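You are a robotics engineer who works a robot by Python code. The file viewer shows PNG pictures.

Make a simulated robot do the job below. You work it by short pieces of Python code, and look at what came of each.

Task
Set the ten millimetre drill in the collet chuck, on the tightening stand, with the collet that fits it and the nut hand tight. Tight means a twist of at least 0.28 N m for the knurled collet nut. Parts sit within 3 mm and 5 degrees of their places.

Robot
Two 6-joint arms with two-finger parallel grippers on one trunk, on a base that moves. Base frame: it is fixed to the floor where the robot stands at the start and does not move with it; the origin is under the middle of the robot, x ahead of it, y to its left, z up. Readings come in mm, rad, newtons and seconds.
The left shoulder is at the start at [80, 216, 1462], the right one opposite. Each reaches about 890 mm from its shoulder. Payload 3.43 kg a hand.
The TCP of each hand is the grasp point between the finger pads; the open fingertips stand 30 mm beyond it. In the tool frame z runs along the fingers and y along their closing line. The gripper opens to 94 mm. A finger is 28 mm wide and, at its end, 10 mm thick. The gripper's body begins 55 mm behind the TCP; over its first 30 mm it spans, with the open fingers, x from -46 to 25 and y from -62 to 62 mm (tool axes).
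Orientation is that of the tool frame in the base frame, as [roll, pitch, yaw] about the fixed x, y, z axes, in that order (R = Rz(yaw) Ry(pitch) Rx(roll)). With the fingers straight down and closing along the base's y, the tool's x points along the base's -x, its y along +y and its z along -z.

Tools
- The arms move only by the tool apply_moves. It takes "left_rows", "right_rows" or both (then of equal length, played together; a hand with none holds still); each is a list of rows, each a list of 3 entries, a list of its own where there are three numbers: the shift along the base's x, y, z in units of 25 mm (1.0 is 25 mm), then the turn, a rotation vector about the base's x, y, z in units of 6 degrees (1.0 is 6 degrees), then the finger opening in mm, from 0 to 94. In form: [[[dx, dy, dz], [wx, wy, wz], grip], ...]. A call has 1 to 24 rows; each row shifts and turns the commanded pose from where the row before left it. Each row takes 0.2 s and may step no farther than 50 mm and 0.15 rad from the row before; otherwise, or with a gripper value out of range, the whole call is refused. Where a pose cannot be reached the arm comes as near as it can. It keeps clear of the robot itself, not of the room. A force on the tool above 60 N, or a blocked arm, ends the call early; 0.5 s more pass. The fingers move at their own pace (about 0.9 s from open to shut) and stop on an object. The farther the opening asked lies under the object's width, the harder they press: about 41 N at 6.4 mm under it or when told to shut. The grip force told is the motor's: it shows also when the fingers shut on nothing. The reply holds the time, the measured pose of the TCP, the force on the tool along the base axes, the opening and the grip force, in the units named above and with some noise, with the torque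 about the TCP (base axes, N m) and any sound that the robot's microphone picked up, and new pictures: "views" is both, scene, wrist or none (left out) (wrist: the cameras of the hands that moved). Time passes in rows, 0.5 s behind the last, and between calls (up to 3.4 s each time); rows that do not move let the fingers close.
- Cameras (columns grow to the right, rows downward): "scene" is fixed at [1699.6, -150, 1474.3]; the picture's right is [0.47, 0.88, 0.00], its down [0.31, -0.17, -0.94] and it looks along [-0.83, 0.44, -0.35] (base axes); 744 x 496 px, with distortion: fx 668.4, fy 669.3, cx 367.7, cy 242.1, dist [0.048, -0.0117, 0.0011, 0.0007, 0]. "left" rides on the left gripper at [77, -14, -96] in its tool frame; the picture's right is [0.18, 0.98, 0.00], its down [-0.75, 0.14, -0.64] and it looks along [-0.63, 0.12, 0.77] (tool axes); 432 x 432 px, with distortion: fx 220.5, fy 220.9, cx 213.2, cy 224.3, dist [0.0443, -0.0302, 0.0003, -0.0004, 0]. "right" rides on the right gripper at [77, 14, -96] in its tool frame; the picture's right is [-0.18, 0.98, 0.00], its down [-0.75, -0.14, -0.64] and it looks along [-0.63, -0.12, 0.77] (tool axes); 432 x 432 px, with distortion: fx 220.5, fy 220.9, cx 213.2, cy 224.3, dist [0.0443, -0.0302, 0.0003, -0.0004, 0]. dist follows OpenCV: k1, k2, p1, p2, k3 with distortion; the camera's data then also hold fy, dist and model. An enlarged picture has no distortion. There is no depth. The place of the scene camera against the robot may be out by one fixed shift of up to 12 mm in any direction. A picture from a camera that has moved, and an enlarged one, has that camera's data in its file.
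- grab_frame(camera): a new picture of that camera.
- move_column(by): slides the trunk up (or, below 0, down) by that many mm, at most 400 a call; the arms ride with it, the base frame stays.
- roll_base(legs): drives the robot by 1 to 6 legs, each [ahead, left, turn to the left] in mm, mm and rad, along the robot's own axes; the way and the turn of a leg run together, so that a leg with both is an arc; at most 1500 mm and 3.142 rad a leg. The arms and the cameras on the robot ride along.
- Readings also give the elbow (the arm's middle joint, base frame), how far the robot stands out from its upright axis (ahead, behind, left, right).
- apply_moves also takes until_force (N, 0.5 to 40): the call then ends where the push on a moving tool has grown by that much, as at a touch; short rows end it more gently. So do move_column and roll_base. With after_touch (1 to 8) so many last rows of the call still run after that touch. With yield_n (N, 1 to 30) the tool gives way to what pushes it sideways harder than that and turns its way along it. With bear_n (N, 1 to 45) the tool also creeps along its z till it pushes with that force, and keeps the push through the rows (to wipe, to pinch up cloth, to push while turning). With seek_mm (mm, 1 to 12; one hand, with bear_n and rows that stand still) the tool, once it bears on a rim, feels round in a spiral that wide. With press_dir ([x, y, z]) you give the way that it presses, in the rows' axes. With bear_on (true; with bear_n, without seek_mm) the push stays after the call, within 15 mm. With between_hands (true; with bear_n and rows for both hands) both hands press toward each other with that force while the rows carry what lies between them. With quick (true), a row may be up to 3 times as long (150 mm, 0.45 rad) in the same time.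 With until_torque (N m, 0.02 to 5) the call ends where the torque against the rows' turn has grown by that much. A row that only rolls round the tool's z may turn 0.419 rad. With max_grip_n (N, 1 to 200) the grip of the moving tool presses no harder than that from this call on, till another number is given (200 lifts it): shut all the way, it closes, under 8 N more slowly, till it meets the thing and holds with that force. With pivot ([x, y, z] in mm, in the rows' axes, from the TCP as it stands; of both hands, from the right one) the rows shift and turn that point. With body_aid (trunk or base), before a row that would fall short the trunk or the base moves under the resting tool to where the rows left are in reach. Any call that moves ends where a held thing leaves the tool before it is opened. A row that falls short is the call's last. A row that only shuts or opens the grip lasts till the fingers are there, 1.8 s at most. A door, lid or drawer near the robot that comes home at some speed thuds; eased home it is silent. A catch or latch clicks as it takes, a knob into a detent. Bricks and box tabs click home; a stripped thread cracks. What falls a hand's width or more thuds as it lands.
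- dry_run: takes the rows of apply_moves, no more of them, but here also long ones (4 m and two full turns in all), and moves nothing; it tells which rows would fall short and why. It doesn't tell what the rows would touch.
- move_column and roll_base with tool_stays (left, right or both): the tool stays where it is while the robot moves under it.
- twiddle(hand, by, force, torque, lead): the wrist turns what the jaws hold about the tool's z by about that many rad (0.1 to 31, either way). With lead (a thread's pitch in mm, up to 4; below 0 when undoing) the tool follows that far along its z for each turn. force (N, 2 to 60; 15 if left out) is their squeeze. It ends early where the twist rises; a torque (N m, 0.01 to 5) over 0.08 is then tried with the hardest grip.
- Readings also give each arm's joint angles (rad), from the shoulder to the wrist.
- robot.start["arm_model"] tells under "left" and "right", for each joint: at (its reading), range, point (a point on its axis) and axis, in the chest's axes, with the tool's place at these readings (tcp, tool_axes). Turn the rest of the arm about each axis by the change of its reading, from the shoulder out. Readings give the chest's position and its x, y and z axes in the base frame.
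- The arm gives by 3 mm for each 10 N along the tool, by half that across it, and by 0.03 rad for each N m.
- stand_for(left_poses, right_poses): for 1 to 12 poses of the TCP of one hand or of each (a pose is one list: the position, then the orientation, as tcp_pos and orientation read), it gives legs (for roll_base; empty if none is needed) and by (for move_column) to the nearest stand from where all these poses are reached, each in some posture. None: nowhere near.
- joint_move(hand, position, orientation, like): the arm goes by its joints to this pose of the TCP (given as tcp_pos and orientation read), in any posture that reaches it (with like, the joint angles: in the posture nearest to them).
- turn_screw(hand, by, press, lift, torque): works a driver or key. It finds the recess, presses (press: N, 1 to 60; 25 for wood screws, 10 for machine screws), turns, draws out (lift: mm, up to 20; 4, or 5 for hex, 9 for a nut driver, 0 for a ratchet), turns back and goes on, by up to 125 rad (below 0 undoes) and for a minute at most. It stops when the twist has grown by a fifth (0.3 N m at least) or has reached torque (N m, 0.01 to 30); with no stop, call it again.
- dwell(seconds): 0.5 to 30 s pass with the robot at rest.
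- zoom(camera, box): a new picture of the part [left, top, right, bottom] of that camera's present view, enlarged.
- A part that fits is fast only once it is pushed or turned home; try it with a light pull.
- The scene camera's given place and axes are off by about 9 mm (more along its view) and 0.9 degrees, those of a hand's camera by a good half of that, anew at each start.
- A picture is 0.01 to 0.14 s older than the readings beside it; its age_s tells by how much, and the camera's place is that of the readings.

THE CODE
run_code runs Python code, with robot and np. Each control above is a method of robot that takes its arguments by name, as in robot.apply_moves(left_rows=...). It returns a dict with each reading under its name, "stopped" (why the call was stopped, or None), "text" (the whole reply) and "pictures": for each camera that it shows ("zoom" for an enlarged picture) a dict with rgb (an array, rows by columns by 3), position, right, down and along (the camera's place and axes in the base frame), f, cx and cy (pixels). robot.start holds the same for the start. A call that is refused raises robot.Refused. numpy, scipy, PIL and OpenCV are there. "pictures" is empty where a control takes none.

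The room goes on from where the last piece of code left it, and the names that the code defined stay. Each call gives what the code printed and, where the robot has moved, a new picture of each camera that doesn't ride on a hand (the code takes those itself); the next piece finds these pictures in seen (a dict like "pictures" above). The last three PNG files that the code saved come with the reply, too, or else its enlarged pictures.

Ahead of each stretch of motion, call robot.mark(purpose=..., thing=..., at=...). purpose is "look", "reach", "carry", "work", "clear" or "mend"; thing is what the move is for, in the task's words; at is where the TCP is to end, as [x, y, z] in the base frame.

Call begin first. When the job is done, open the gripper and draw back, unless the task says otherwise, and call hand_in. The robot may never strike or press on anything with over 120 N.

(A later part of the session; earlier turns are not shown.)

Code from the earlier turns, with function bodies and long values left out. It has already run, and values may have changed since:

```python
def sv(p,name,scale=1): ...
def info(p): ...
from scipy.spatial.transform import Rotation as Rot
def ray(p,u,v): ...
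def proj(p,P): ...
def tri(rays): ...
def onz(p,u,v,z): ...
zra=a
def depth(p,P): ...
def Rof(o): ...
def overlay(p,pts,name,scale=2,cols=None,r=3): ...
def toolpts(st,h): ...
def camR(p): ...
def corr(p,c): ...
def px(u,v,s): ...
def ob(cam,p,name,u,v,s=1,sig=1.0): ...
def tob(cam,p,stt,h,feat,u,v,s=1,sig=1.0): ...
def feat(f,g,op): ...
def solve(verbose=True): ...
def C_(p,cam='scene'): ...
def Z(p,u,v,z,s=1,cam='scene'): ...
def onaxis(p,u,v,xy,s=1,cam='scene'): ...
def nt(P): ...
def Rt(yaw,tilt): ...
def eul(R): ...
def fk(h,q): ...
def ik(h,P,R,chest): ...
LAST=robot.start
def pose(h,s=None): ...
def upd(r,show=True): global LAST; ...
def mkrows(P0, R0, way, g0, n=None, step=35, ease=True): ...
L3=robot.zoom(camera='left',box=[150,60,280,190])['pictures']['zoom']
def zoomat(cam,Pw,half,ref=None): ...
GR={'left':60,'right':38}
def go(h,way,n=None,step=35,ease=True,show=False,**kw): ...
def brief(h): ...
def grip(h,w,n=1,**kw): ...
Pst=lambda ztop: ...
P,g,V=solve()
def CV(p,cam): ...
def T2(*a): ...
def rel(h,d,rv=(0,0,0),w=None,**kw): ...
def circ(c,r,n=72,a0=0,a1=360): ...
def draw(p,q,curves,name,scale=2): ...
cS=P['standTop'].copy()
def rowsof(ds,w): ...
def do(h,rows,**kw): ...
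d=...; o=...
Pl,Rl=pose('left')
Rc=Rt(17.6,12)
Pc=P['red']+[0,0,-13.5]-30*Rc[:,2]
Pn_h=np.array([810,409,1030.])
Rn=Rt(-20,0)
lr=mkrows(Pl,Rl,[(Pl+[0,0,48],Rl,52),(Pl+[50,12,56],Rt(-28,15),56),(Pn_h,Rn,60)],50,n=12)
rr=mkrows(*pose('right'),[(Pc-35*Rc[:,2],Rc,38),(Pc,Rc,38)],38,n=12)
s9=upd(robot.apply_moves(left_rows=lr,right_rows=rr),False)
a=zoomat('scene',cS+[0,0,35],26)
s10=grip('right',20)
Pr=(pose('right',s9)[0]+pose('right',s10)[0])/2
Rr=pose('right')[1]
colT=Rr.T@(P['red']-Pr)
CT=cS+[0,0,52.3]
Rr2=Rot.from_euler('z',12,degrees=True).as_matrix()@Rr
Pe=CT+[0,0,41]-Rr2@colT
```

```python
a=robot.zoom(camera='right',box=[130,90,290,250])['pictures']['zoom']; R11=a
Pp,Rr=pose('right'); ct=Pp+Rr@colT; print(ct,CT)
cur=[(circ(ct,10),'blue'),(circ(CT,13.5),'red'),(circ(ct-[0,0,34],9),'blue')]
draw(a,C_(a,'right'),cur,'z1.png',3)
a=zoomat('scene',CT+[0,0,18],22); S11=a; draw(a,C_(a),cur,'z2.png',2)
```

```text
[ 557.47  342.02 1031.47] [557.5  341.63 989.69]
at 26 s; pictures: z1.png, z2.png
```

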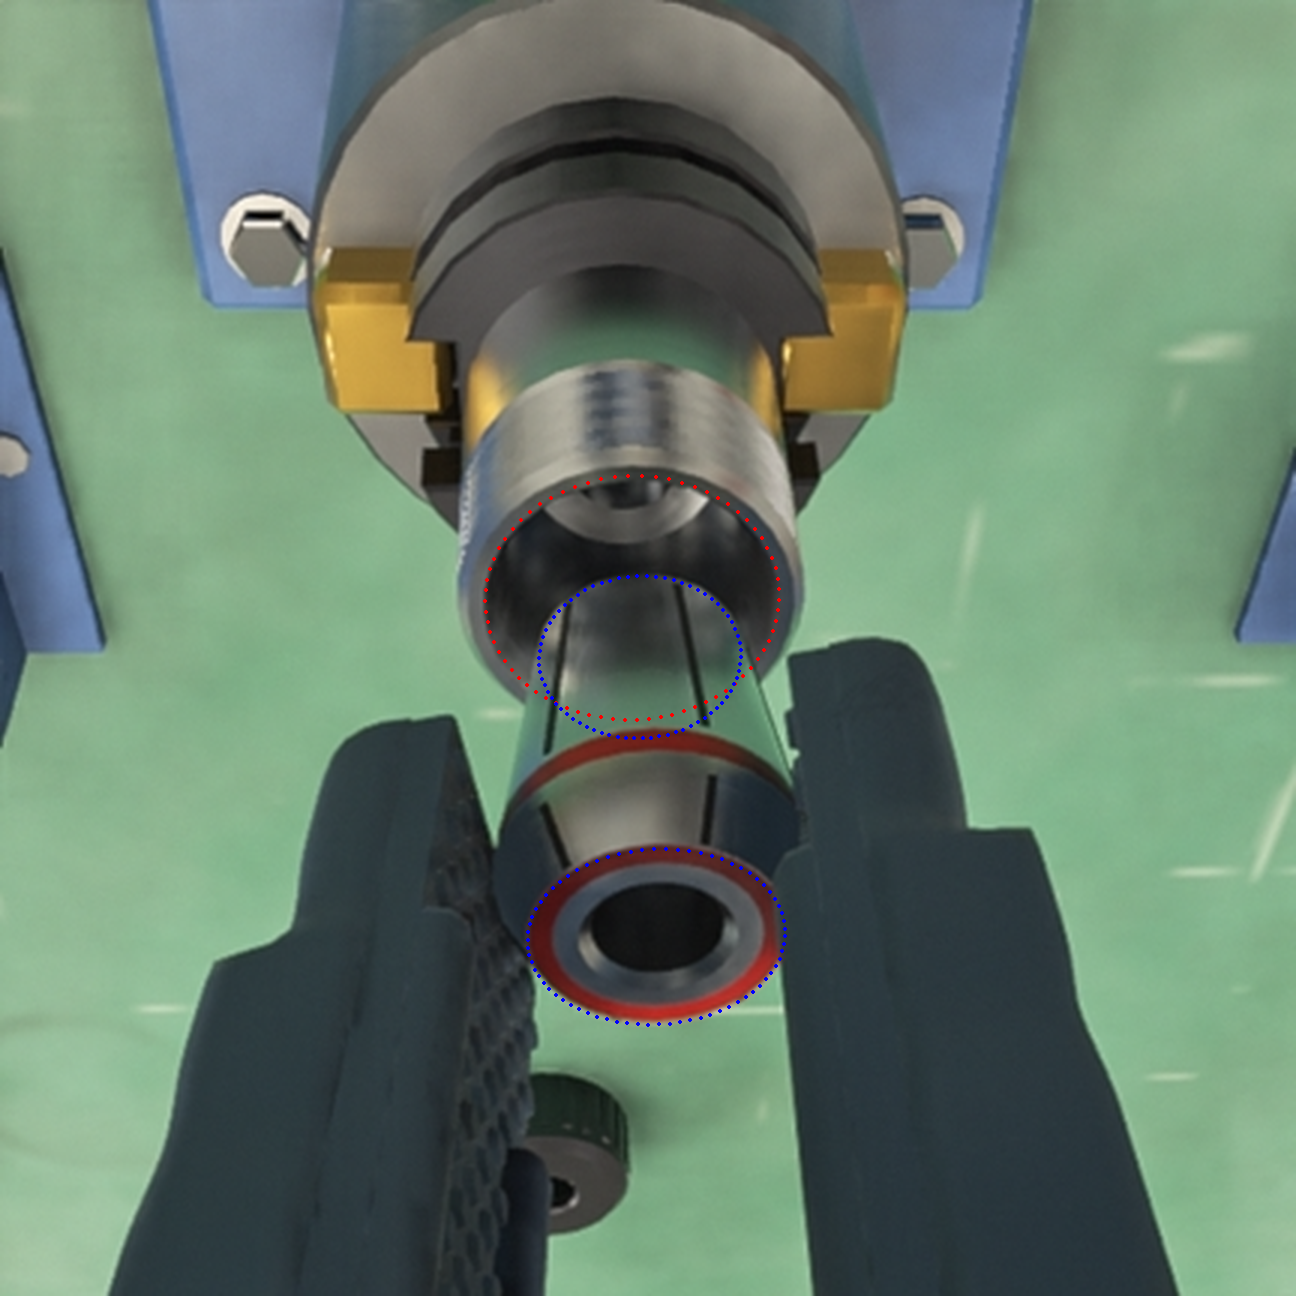

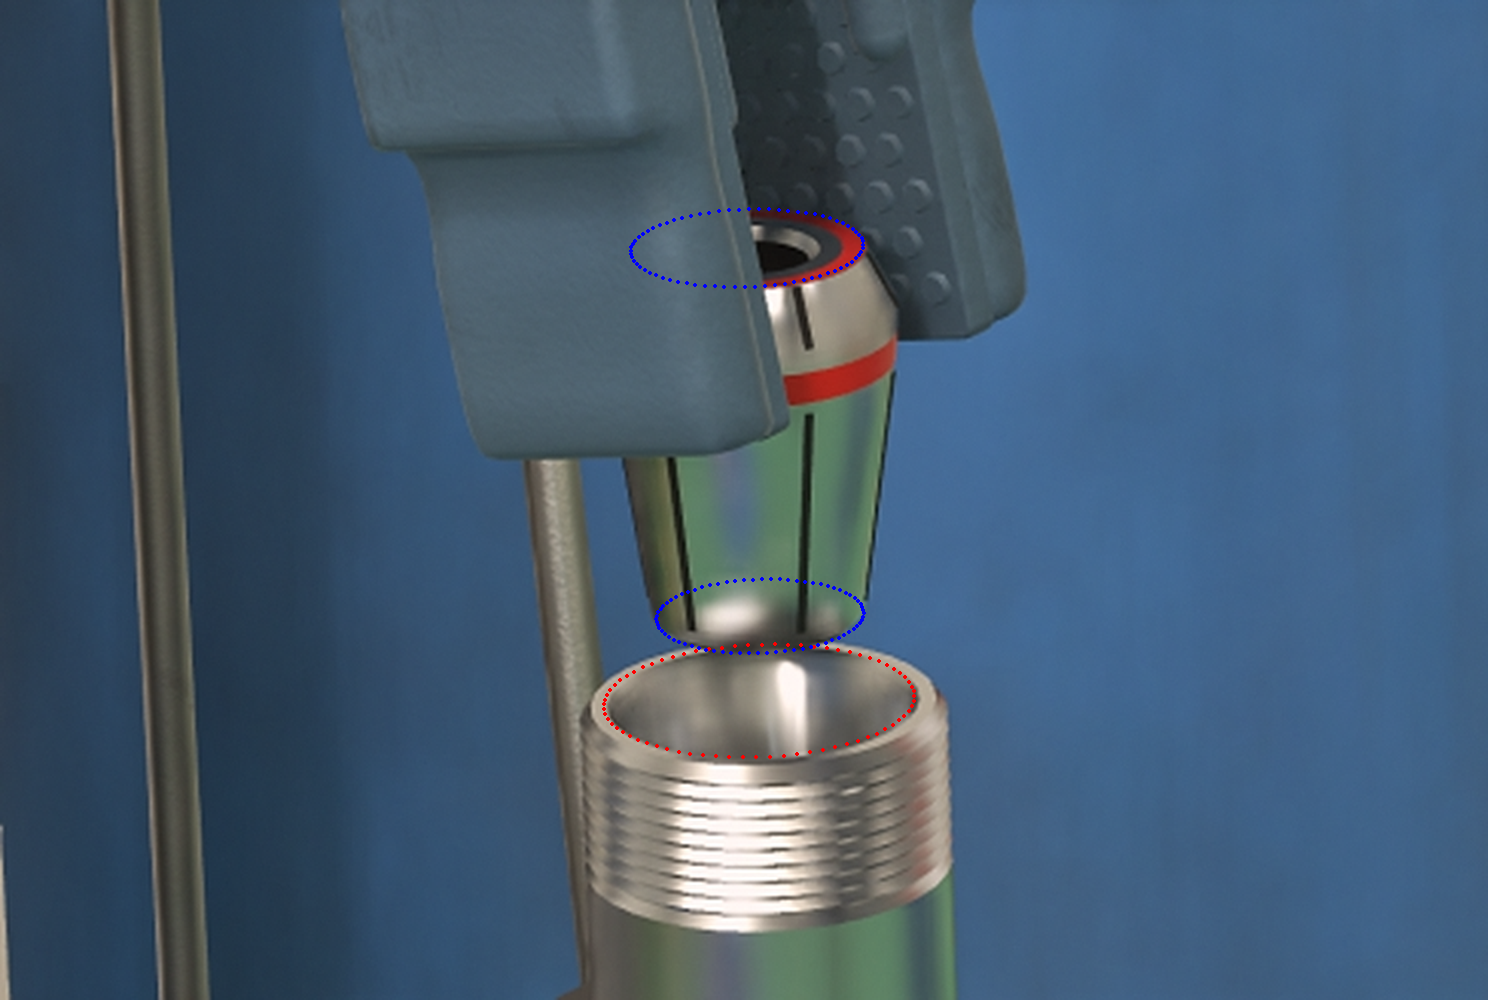

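```python
s12=do('right',rowsof([[0,-.2,-4],[0,-.2,-5],[0,0,-5],[0,0,-4],[0,0,-3],[0,0,-2],[0,0,-1.5],[0,0,-1.2]],20),until_force=4)
a=robot.zoom(camera='right',box=[130,90,290,250])['pictures']['zoom']; R12=a; sv(a,'z1.png',2)
a=zoomat('scene',CT+[0,0,18],22); S12=a; sv(a,'z2.png',1.5)
```

```text
right t 28.0 stop None P [ 551.   337.6 1022.3] yaw 29.52 tilt 12.09 roll -0.09 F [-0.4, -0.6, 0.8] M [-0.02, 0.0, 0.0] w 24.7 gf 24.3 chest 1462.1
at 28 s; pictures: scene, z1.png, z2.png
```

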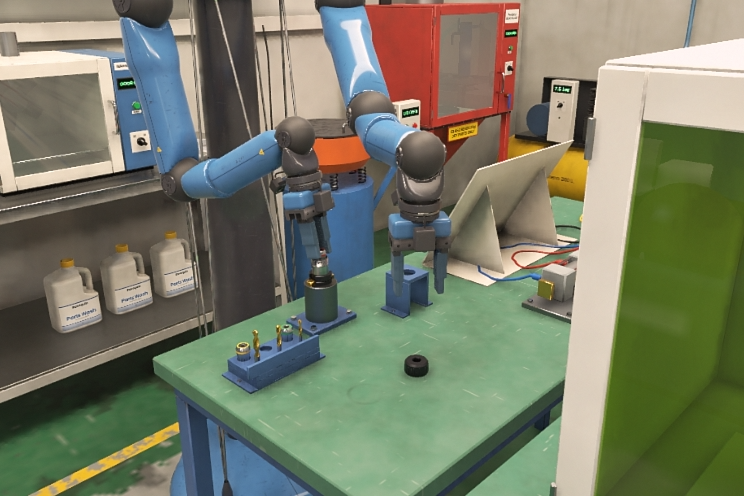

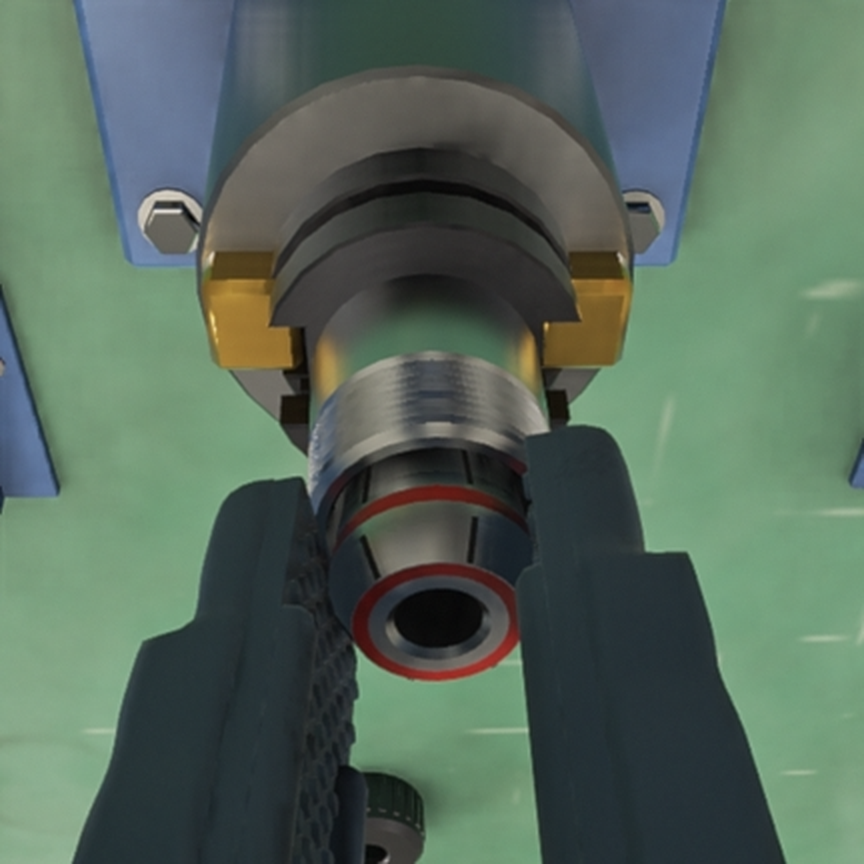

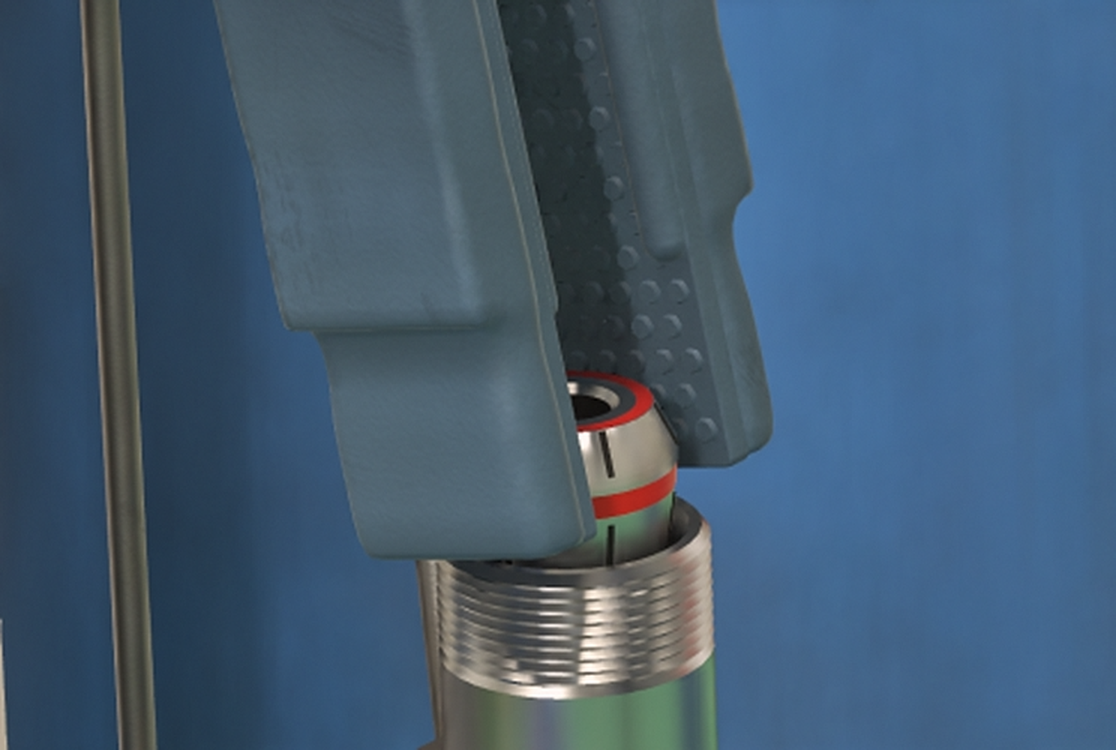

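```python
Rd=Rt(17.6,18)
D0=np.array([707.3,155.0,944.8])
Pd=np.array([D0[0],D0[1],921.])-15*Rd[:,2]; print(Pd,Pd+30*Rd[:,2])
robot.mark(purpose='clear',thing='10 mm collet',at=(pose('right')[0]+[0,0,25]).round(1).tolist())
s13=grip('right',36)
a=robot.zoom(camera='right',box=[170,160,260,250])['pictures']['zoom']; R13=a; sv(a,'z1.png',2)
robot.mark(purpose='reach',thing='ten millimetre drill',at=Pd.round(1).tolist())
P0,R0_=pose('right')
s14=go('right',[(P0+[0,0,24],R0_,36),(P0+[25,-40,28],Rt(27,13),34),(Pd+[-22,12,72],Rt(19,17),28),(Pd+[-8,-2,42],Rd,26),(Pd,Rd,26)],n=15)
```

```text
[702.88 153.6  935.27] [711.72 156.4  906.73]
right t 28.9 stop None P [ 550.6  338.  1022.5] yaw 29.52 tilt 12.09 roll -0.09 F [0.6, 0.5, -0.2] M [0.0, 0.03, 0.02] w 35.5 gf 0.1 chest 1462.1
   left_mean force: [-0.33, -0.01, -0.16]
   right_mean force: [0.18, -0.05, -0.46]
right t 32.3 stop None P [705.  153.9 935.5] yaw 17.73 tilt 17.99 roll -0.03 F [0.1, 0.1, 0.4] M [-0.03, 0.01, 0.0] w 25.5 gf 0.1 chest 1462.2
at 32 s; pictures: scene, z1.png
```

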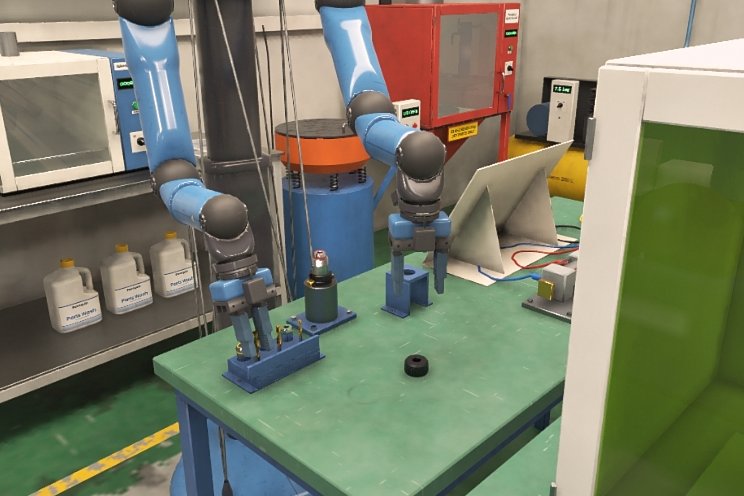

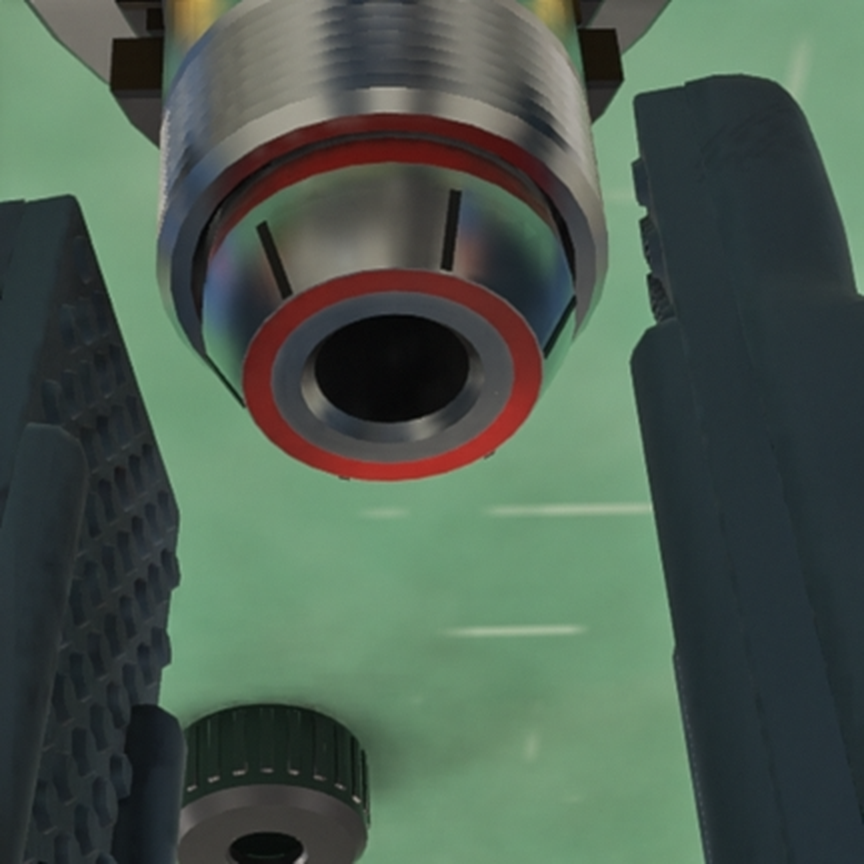

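```python
a=robot.zoom(camera='right',box=[140,110,300,270])['pictures']['zoom']; R14=a
cur=[(np.array([[D0[0],D0[1],z] for z in np.linspace(875.4,944.8,15)]),'red')]
draw(a,C_(a,'right'),cur,'z1.png',2.5)
a=zoomat('scene',D0-[0,0,30],26); draw(a,C_(a),cur,'z2.png',1.5)
a=zoomat('scene',CT+[0,0,3],14); S14=a; draw(a,C_(a),[(circ(CT,13.5,36),'cyan')],'z3.png',2)
```

```text
at 32 s; pictures: z1.png, z2.png, z3.png
```

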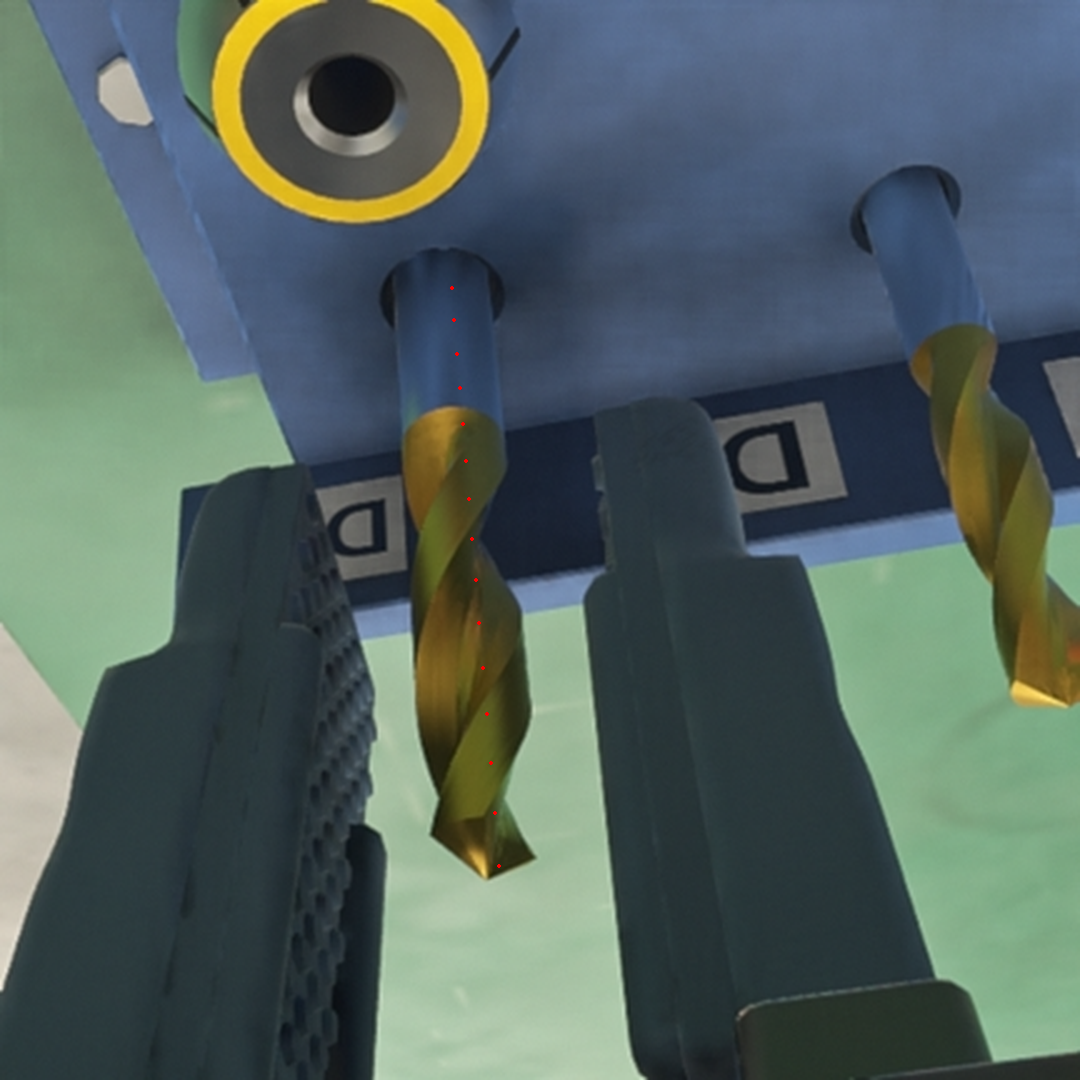

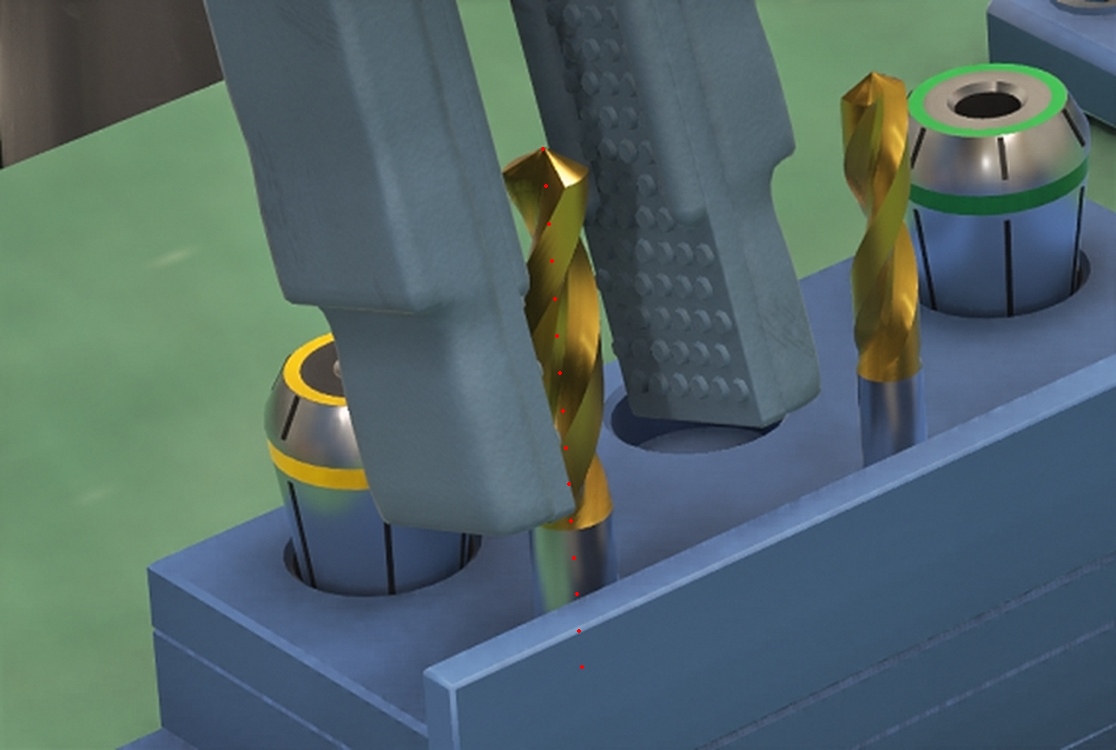

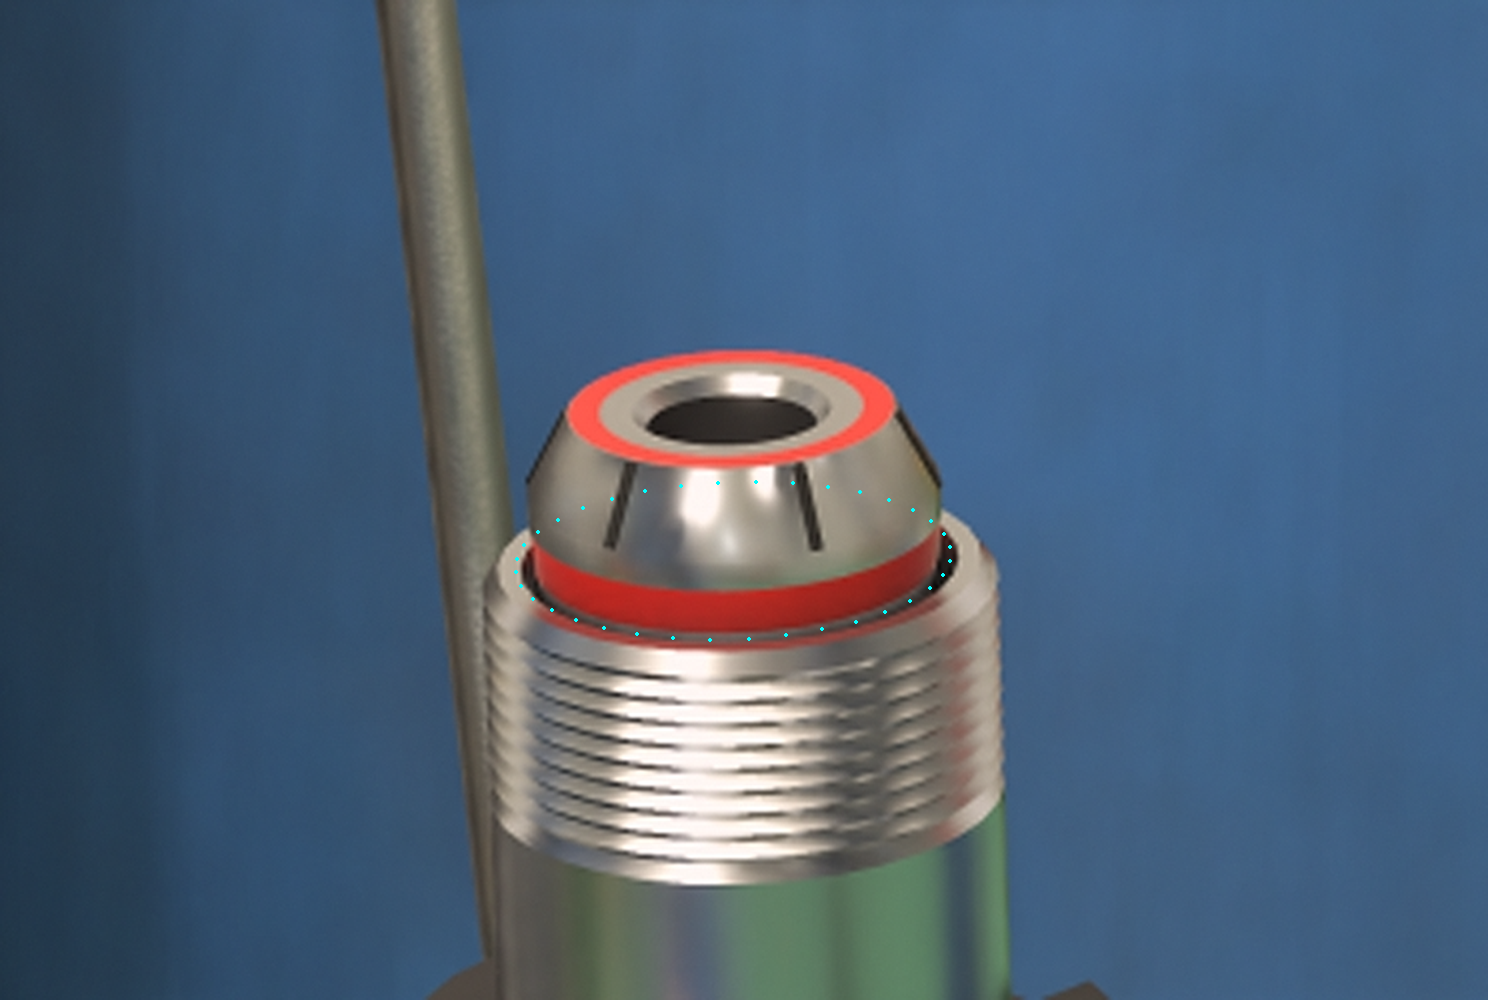

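```python
s15=grip('right',0)
Pr=(pose('right',s14)[0]+pose('right',s15)[0])/2; Rr=pose('right')[1]
drT=Rr.T@(D0-Pr); print(drT); drT[1]=0
CO=CT+[0,0,10.1]
Rr2=Rot.from_euler('z',14,degrees=True).as_matrix()@Rr
Pe=CO+[0,0,97]-Rr2@drT
P0=pose('right')[0]
way=[(P0+[0,0,58],Rr,0),(P0+[-25,25,125],Rot.from_euler('z',3,degrees=True).as_matrix()@Rr,0),(Pe+[32,-42,2],Rot.from_euler('z',11,degrees=True).as_matrix()@Rr,0),(Pe,Rr2,0)]
t=robot.dry_run(right_rows=mkrows(P0,Rr,way,0,n=18))['text']; print(t,Pe)
if 6<LAST['right_grip_width']<11 and t.startswith('every'):
    robot.mark(purpose='carry',thing='ten millimetre drill',at=(Pe-[0,0,42]).round(1).tolist())
    s16=go('right',way,n=18)
```

```text
right t 33.1 stop None P [706.  153.4 936.5] yaw 17.69 tilt 17.99 roll -0.14 F [-0.8, 0.0, 0.3] M [-0.04, 0.01, -0.05] w 8.8 gf 41.3 chest 1462.1
   left_mean force: [-0.35, -0.14, -0.15]
   right_mean force: [0.27, -0.44, -0.26]
[-4.74  0.72 -7.72]
every row is in reach [ 555.71  340.49 1087.99]
right t 37.2 stop None P [ 553.7  340.9 1087.3] yaw 31.55 tilt 17.70 roll 0.20 F [0.0, 0.6, 0.2] M [-0.01, -0.01, -0.01] w 8.7 gf 41.1 chest 1462.1
at 37 s; pictures: scene
```

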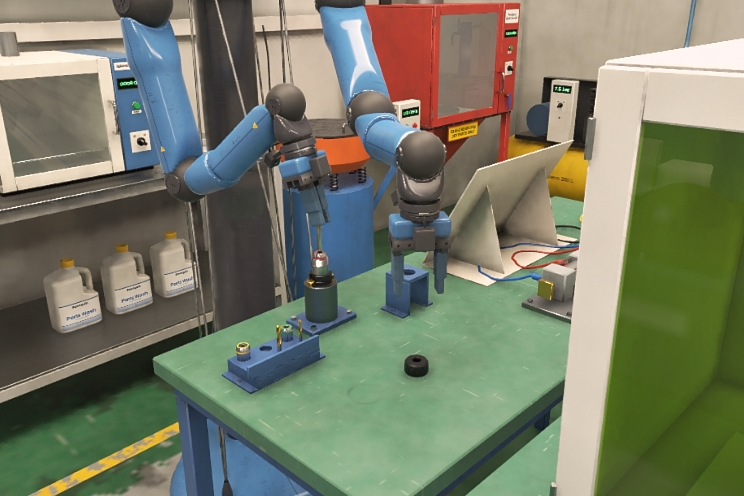

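```python
Pp,Rr=pose('right'); dt=Pp+Rr@drT; print(dt,CO)
a=robot.zoom(camera='right',box=[120,70,310,260])['pictures']['zoom']; R16=a; sv(a,'z1.png',3)
a=zoomat('right',CO+[0,0,8],32); R16b=a; sv(a,'z2.png',3)
a=zoomat('scene',CO+[0,0,36],30); S16=a; sv(a,'z3.png',2)
```

```text
[ 555.56  342.01 1096.09] [557.5  341.63 999.79]
at 37 s; pictures: z1.png, z2.png, z3.png
```

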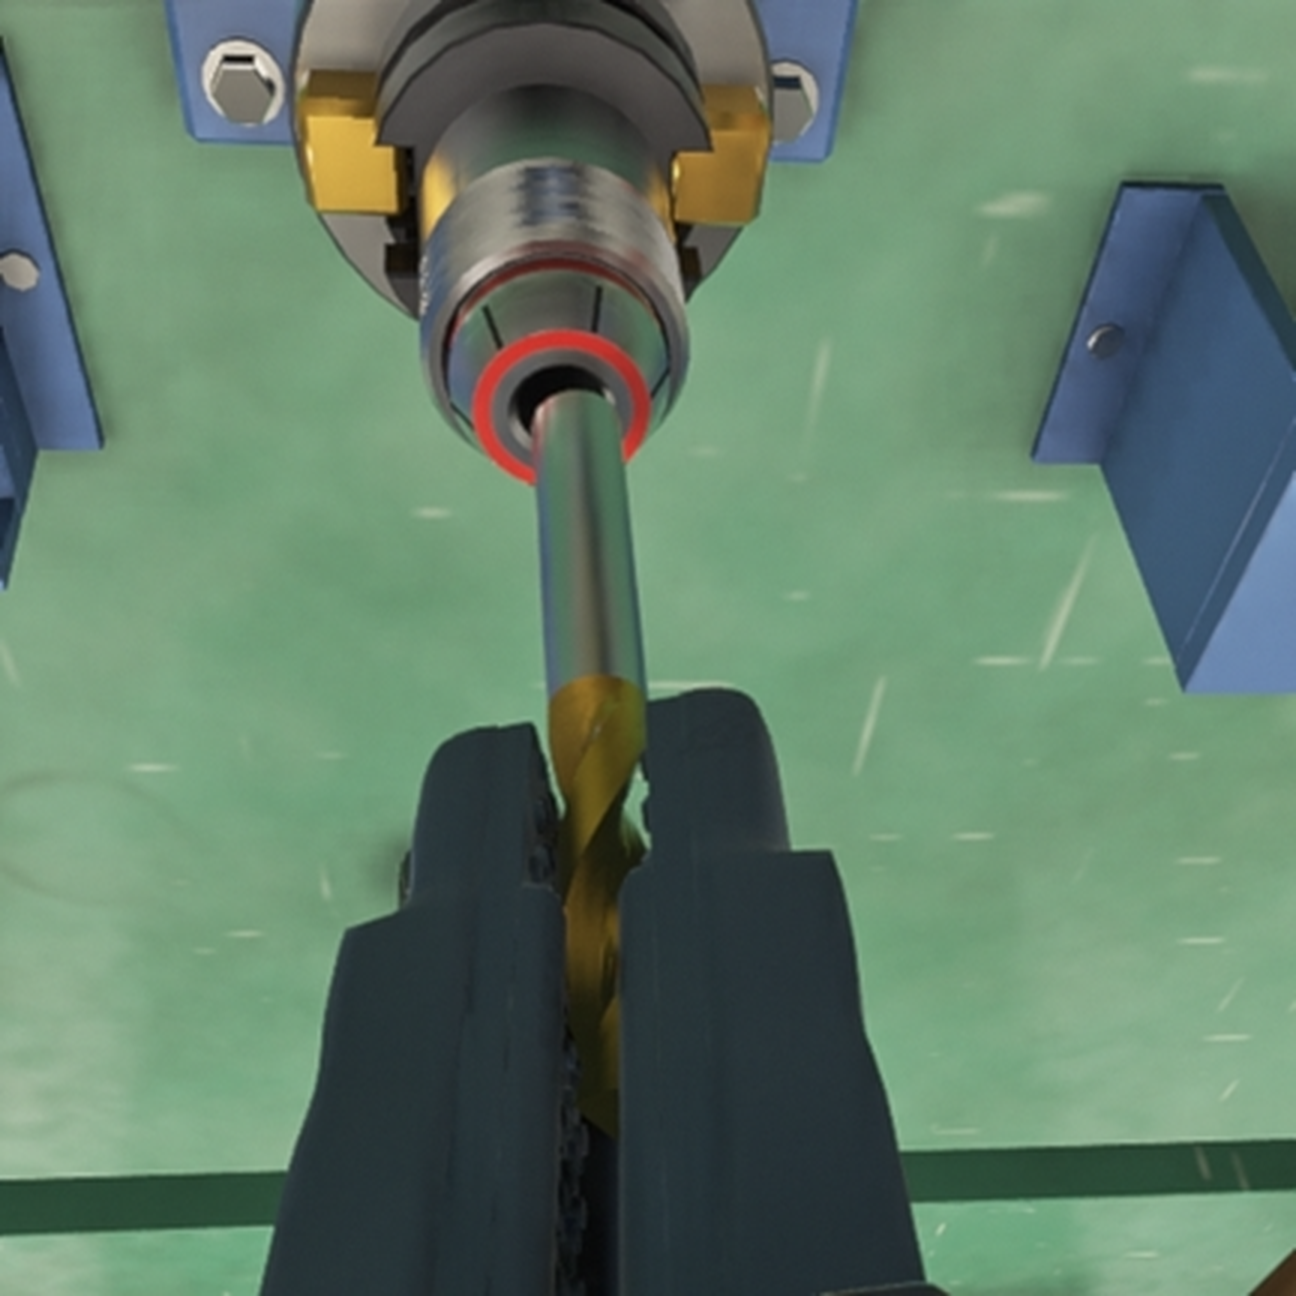

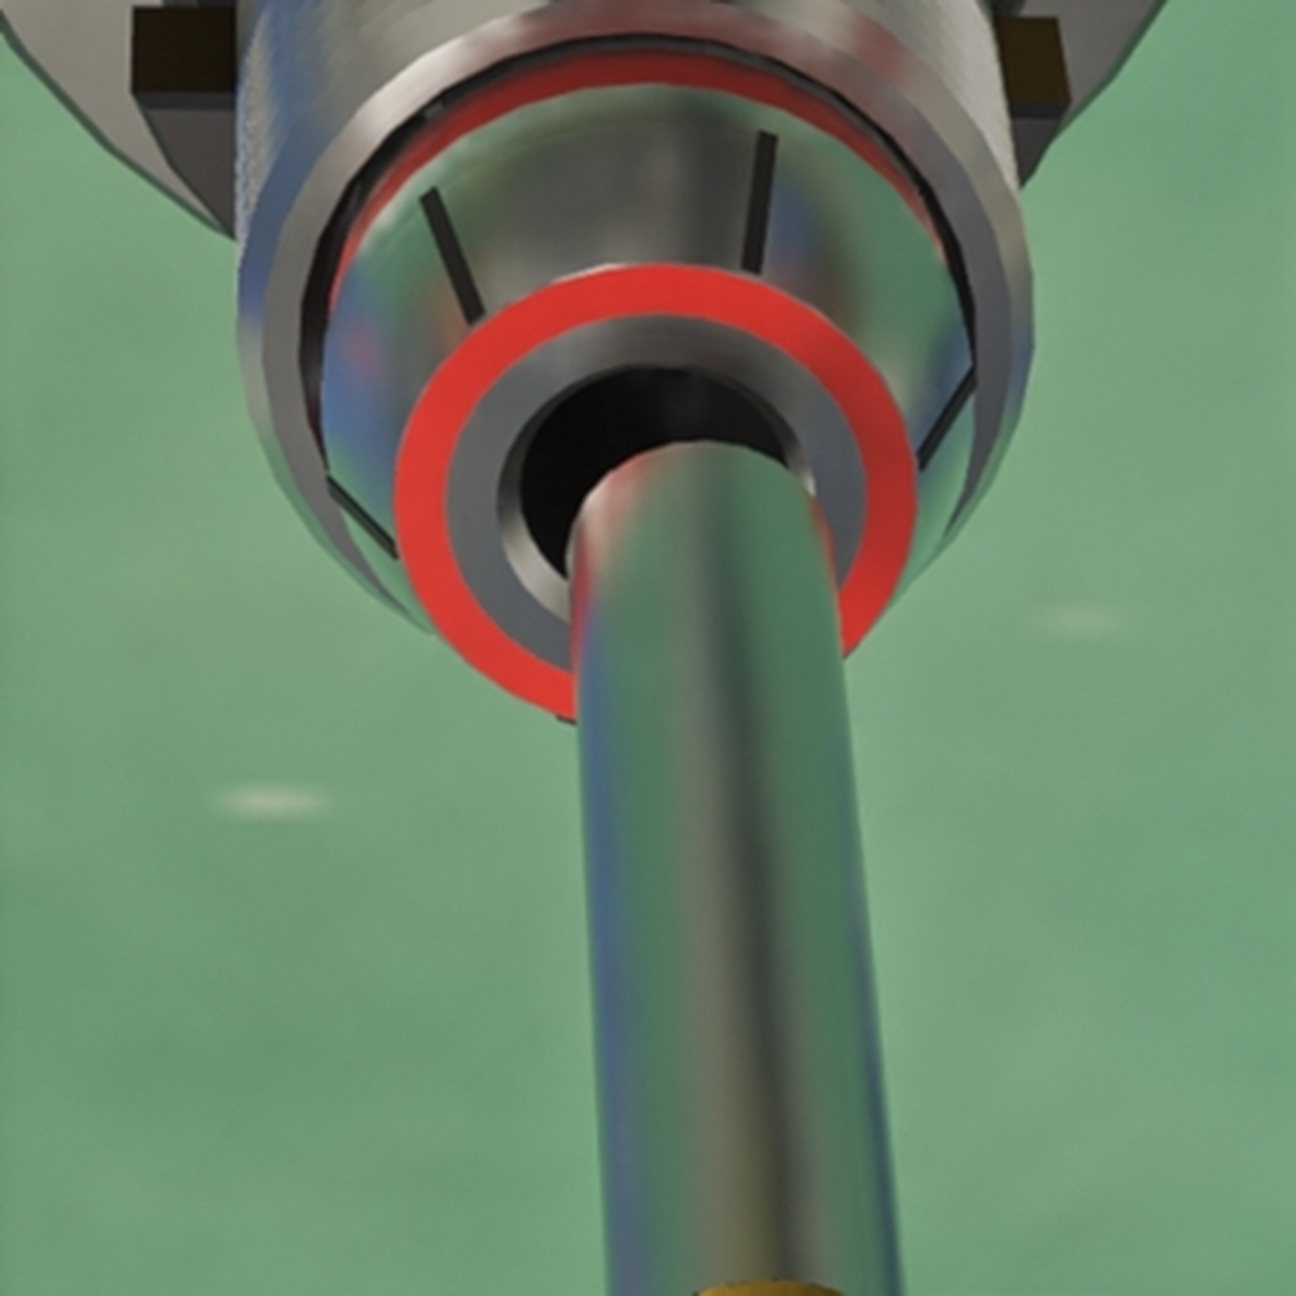

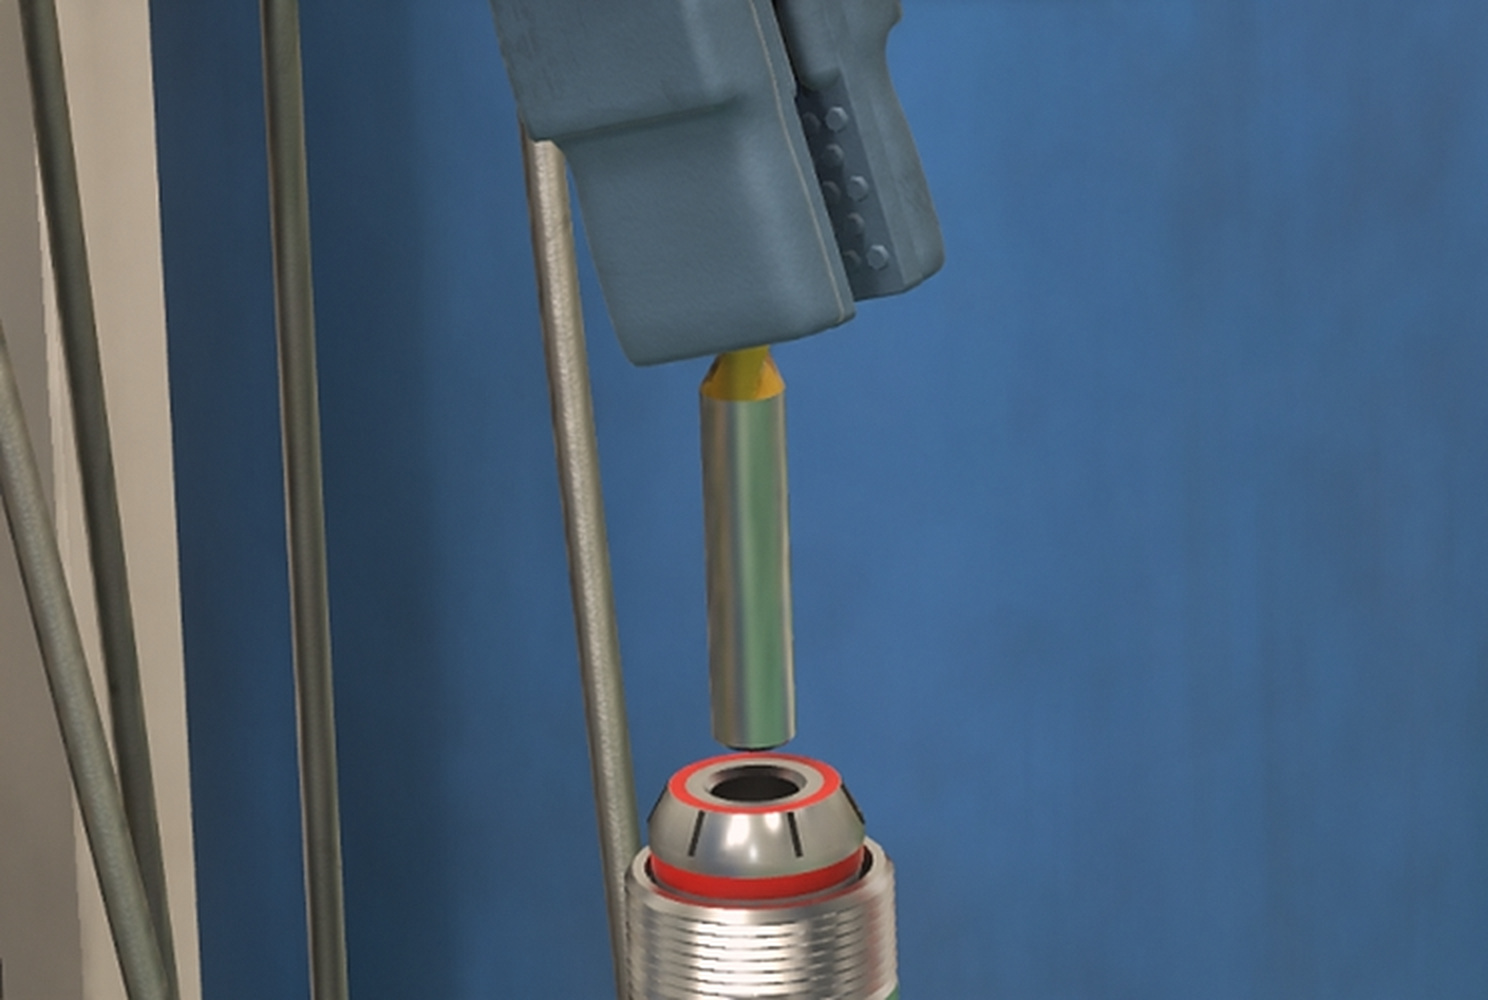

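```python
def plane(q,a,b):
    o,d1=ray(q,*a);_,d2=ray(q,*b); n=np.cross(d1,d2); n/=np.linalg.norm(n); return n,n@o
def axis_at(pl,z):
    A=np.array([p[0][:2] for p in pl]); b=np.array([p[1]-p[0][2]*z for p in pl]); return np.r_[np.linalg.solve(A,b),z]
def reg(q,uv,W):
    o,d=ray(q,*uv); e=(W-o)-d*((W-o)@d); q=dict(q); q['position']=o+e; return q,e
qs,e1=reg(C_(S16),px(754,782.5,2),CO); qr,e2=reg(C_(R16b,'right'),px(656,502,3),CO); print(e1,e2)
pl=[plane(qs,px(753,732,2),px(742.5,390,2)),plane(qr,px(703,600,3),px(757,1290,3))]
A=axis_at(pl,1006);Bq=axis_at(pl,1048); print(A-CO,Bq-CO,np.degrees((Bq-A)[:2]/42))
print(tri([ray(qs,*px(753,731,2)),ray(qr,*px(700,568,3))]))
print(onaxis(S16,742.5,387,Bq,2), onaxis(S16,754,782.5,CO,2))
```

```text
[-0.09 -0.16  0.04] [ 0.46 -0.89  0.05]
[-1.75  0.86  6.21] [-1.17  0.84 48.21] [ 0.79 -0.03]
(array([ 555.88,  342.48, 1005.65]), [0.05, 0.05])
[ 556.41  342.65 1048.8 ] [557.58 341.8  999.75]
at 37 s; pictures: none, as the robot has not moved
```

```python
s17=rel('right',[1.05,-0.86,-3.8],rv=[0,-0.5,0],n=2)
```

```text
right t 37.9 stop None P [ 553.9  340.4 1083.4] yaw 31.59 tilt 17.93 roll -0.03 F [0.3, 0.3, -0.4] M [-0.01, 0.01, -0.01] w 8.7 gf 41.4 chest 1462.1
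at 38 s; pictures: scene
```

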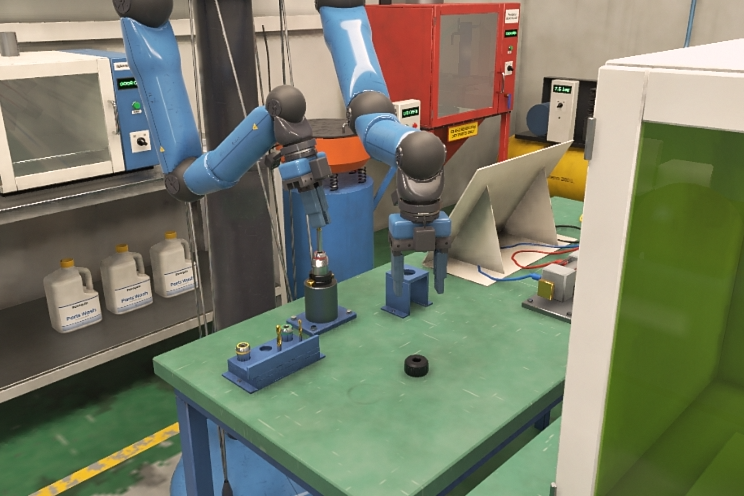

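```python
a=zoomat('right',CO+[0,0,8],32); R17=a; sv(a,'z1.png',3)
a=zoomat('scene',CO+[0,0,20],20); S17=a; sv(a,'z2.png',2)
```

```text
at 38 s; pictures: z1.png, z2.png
```

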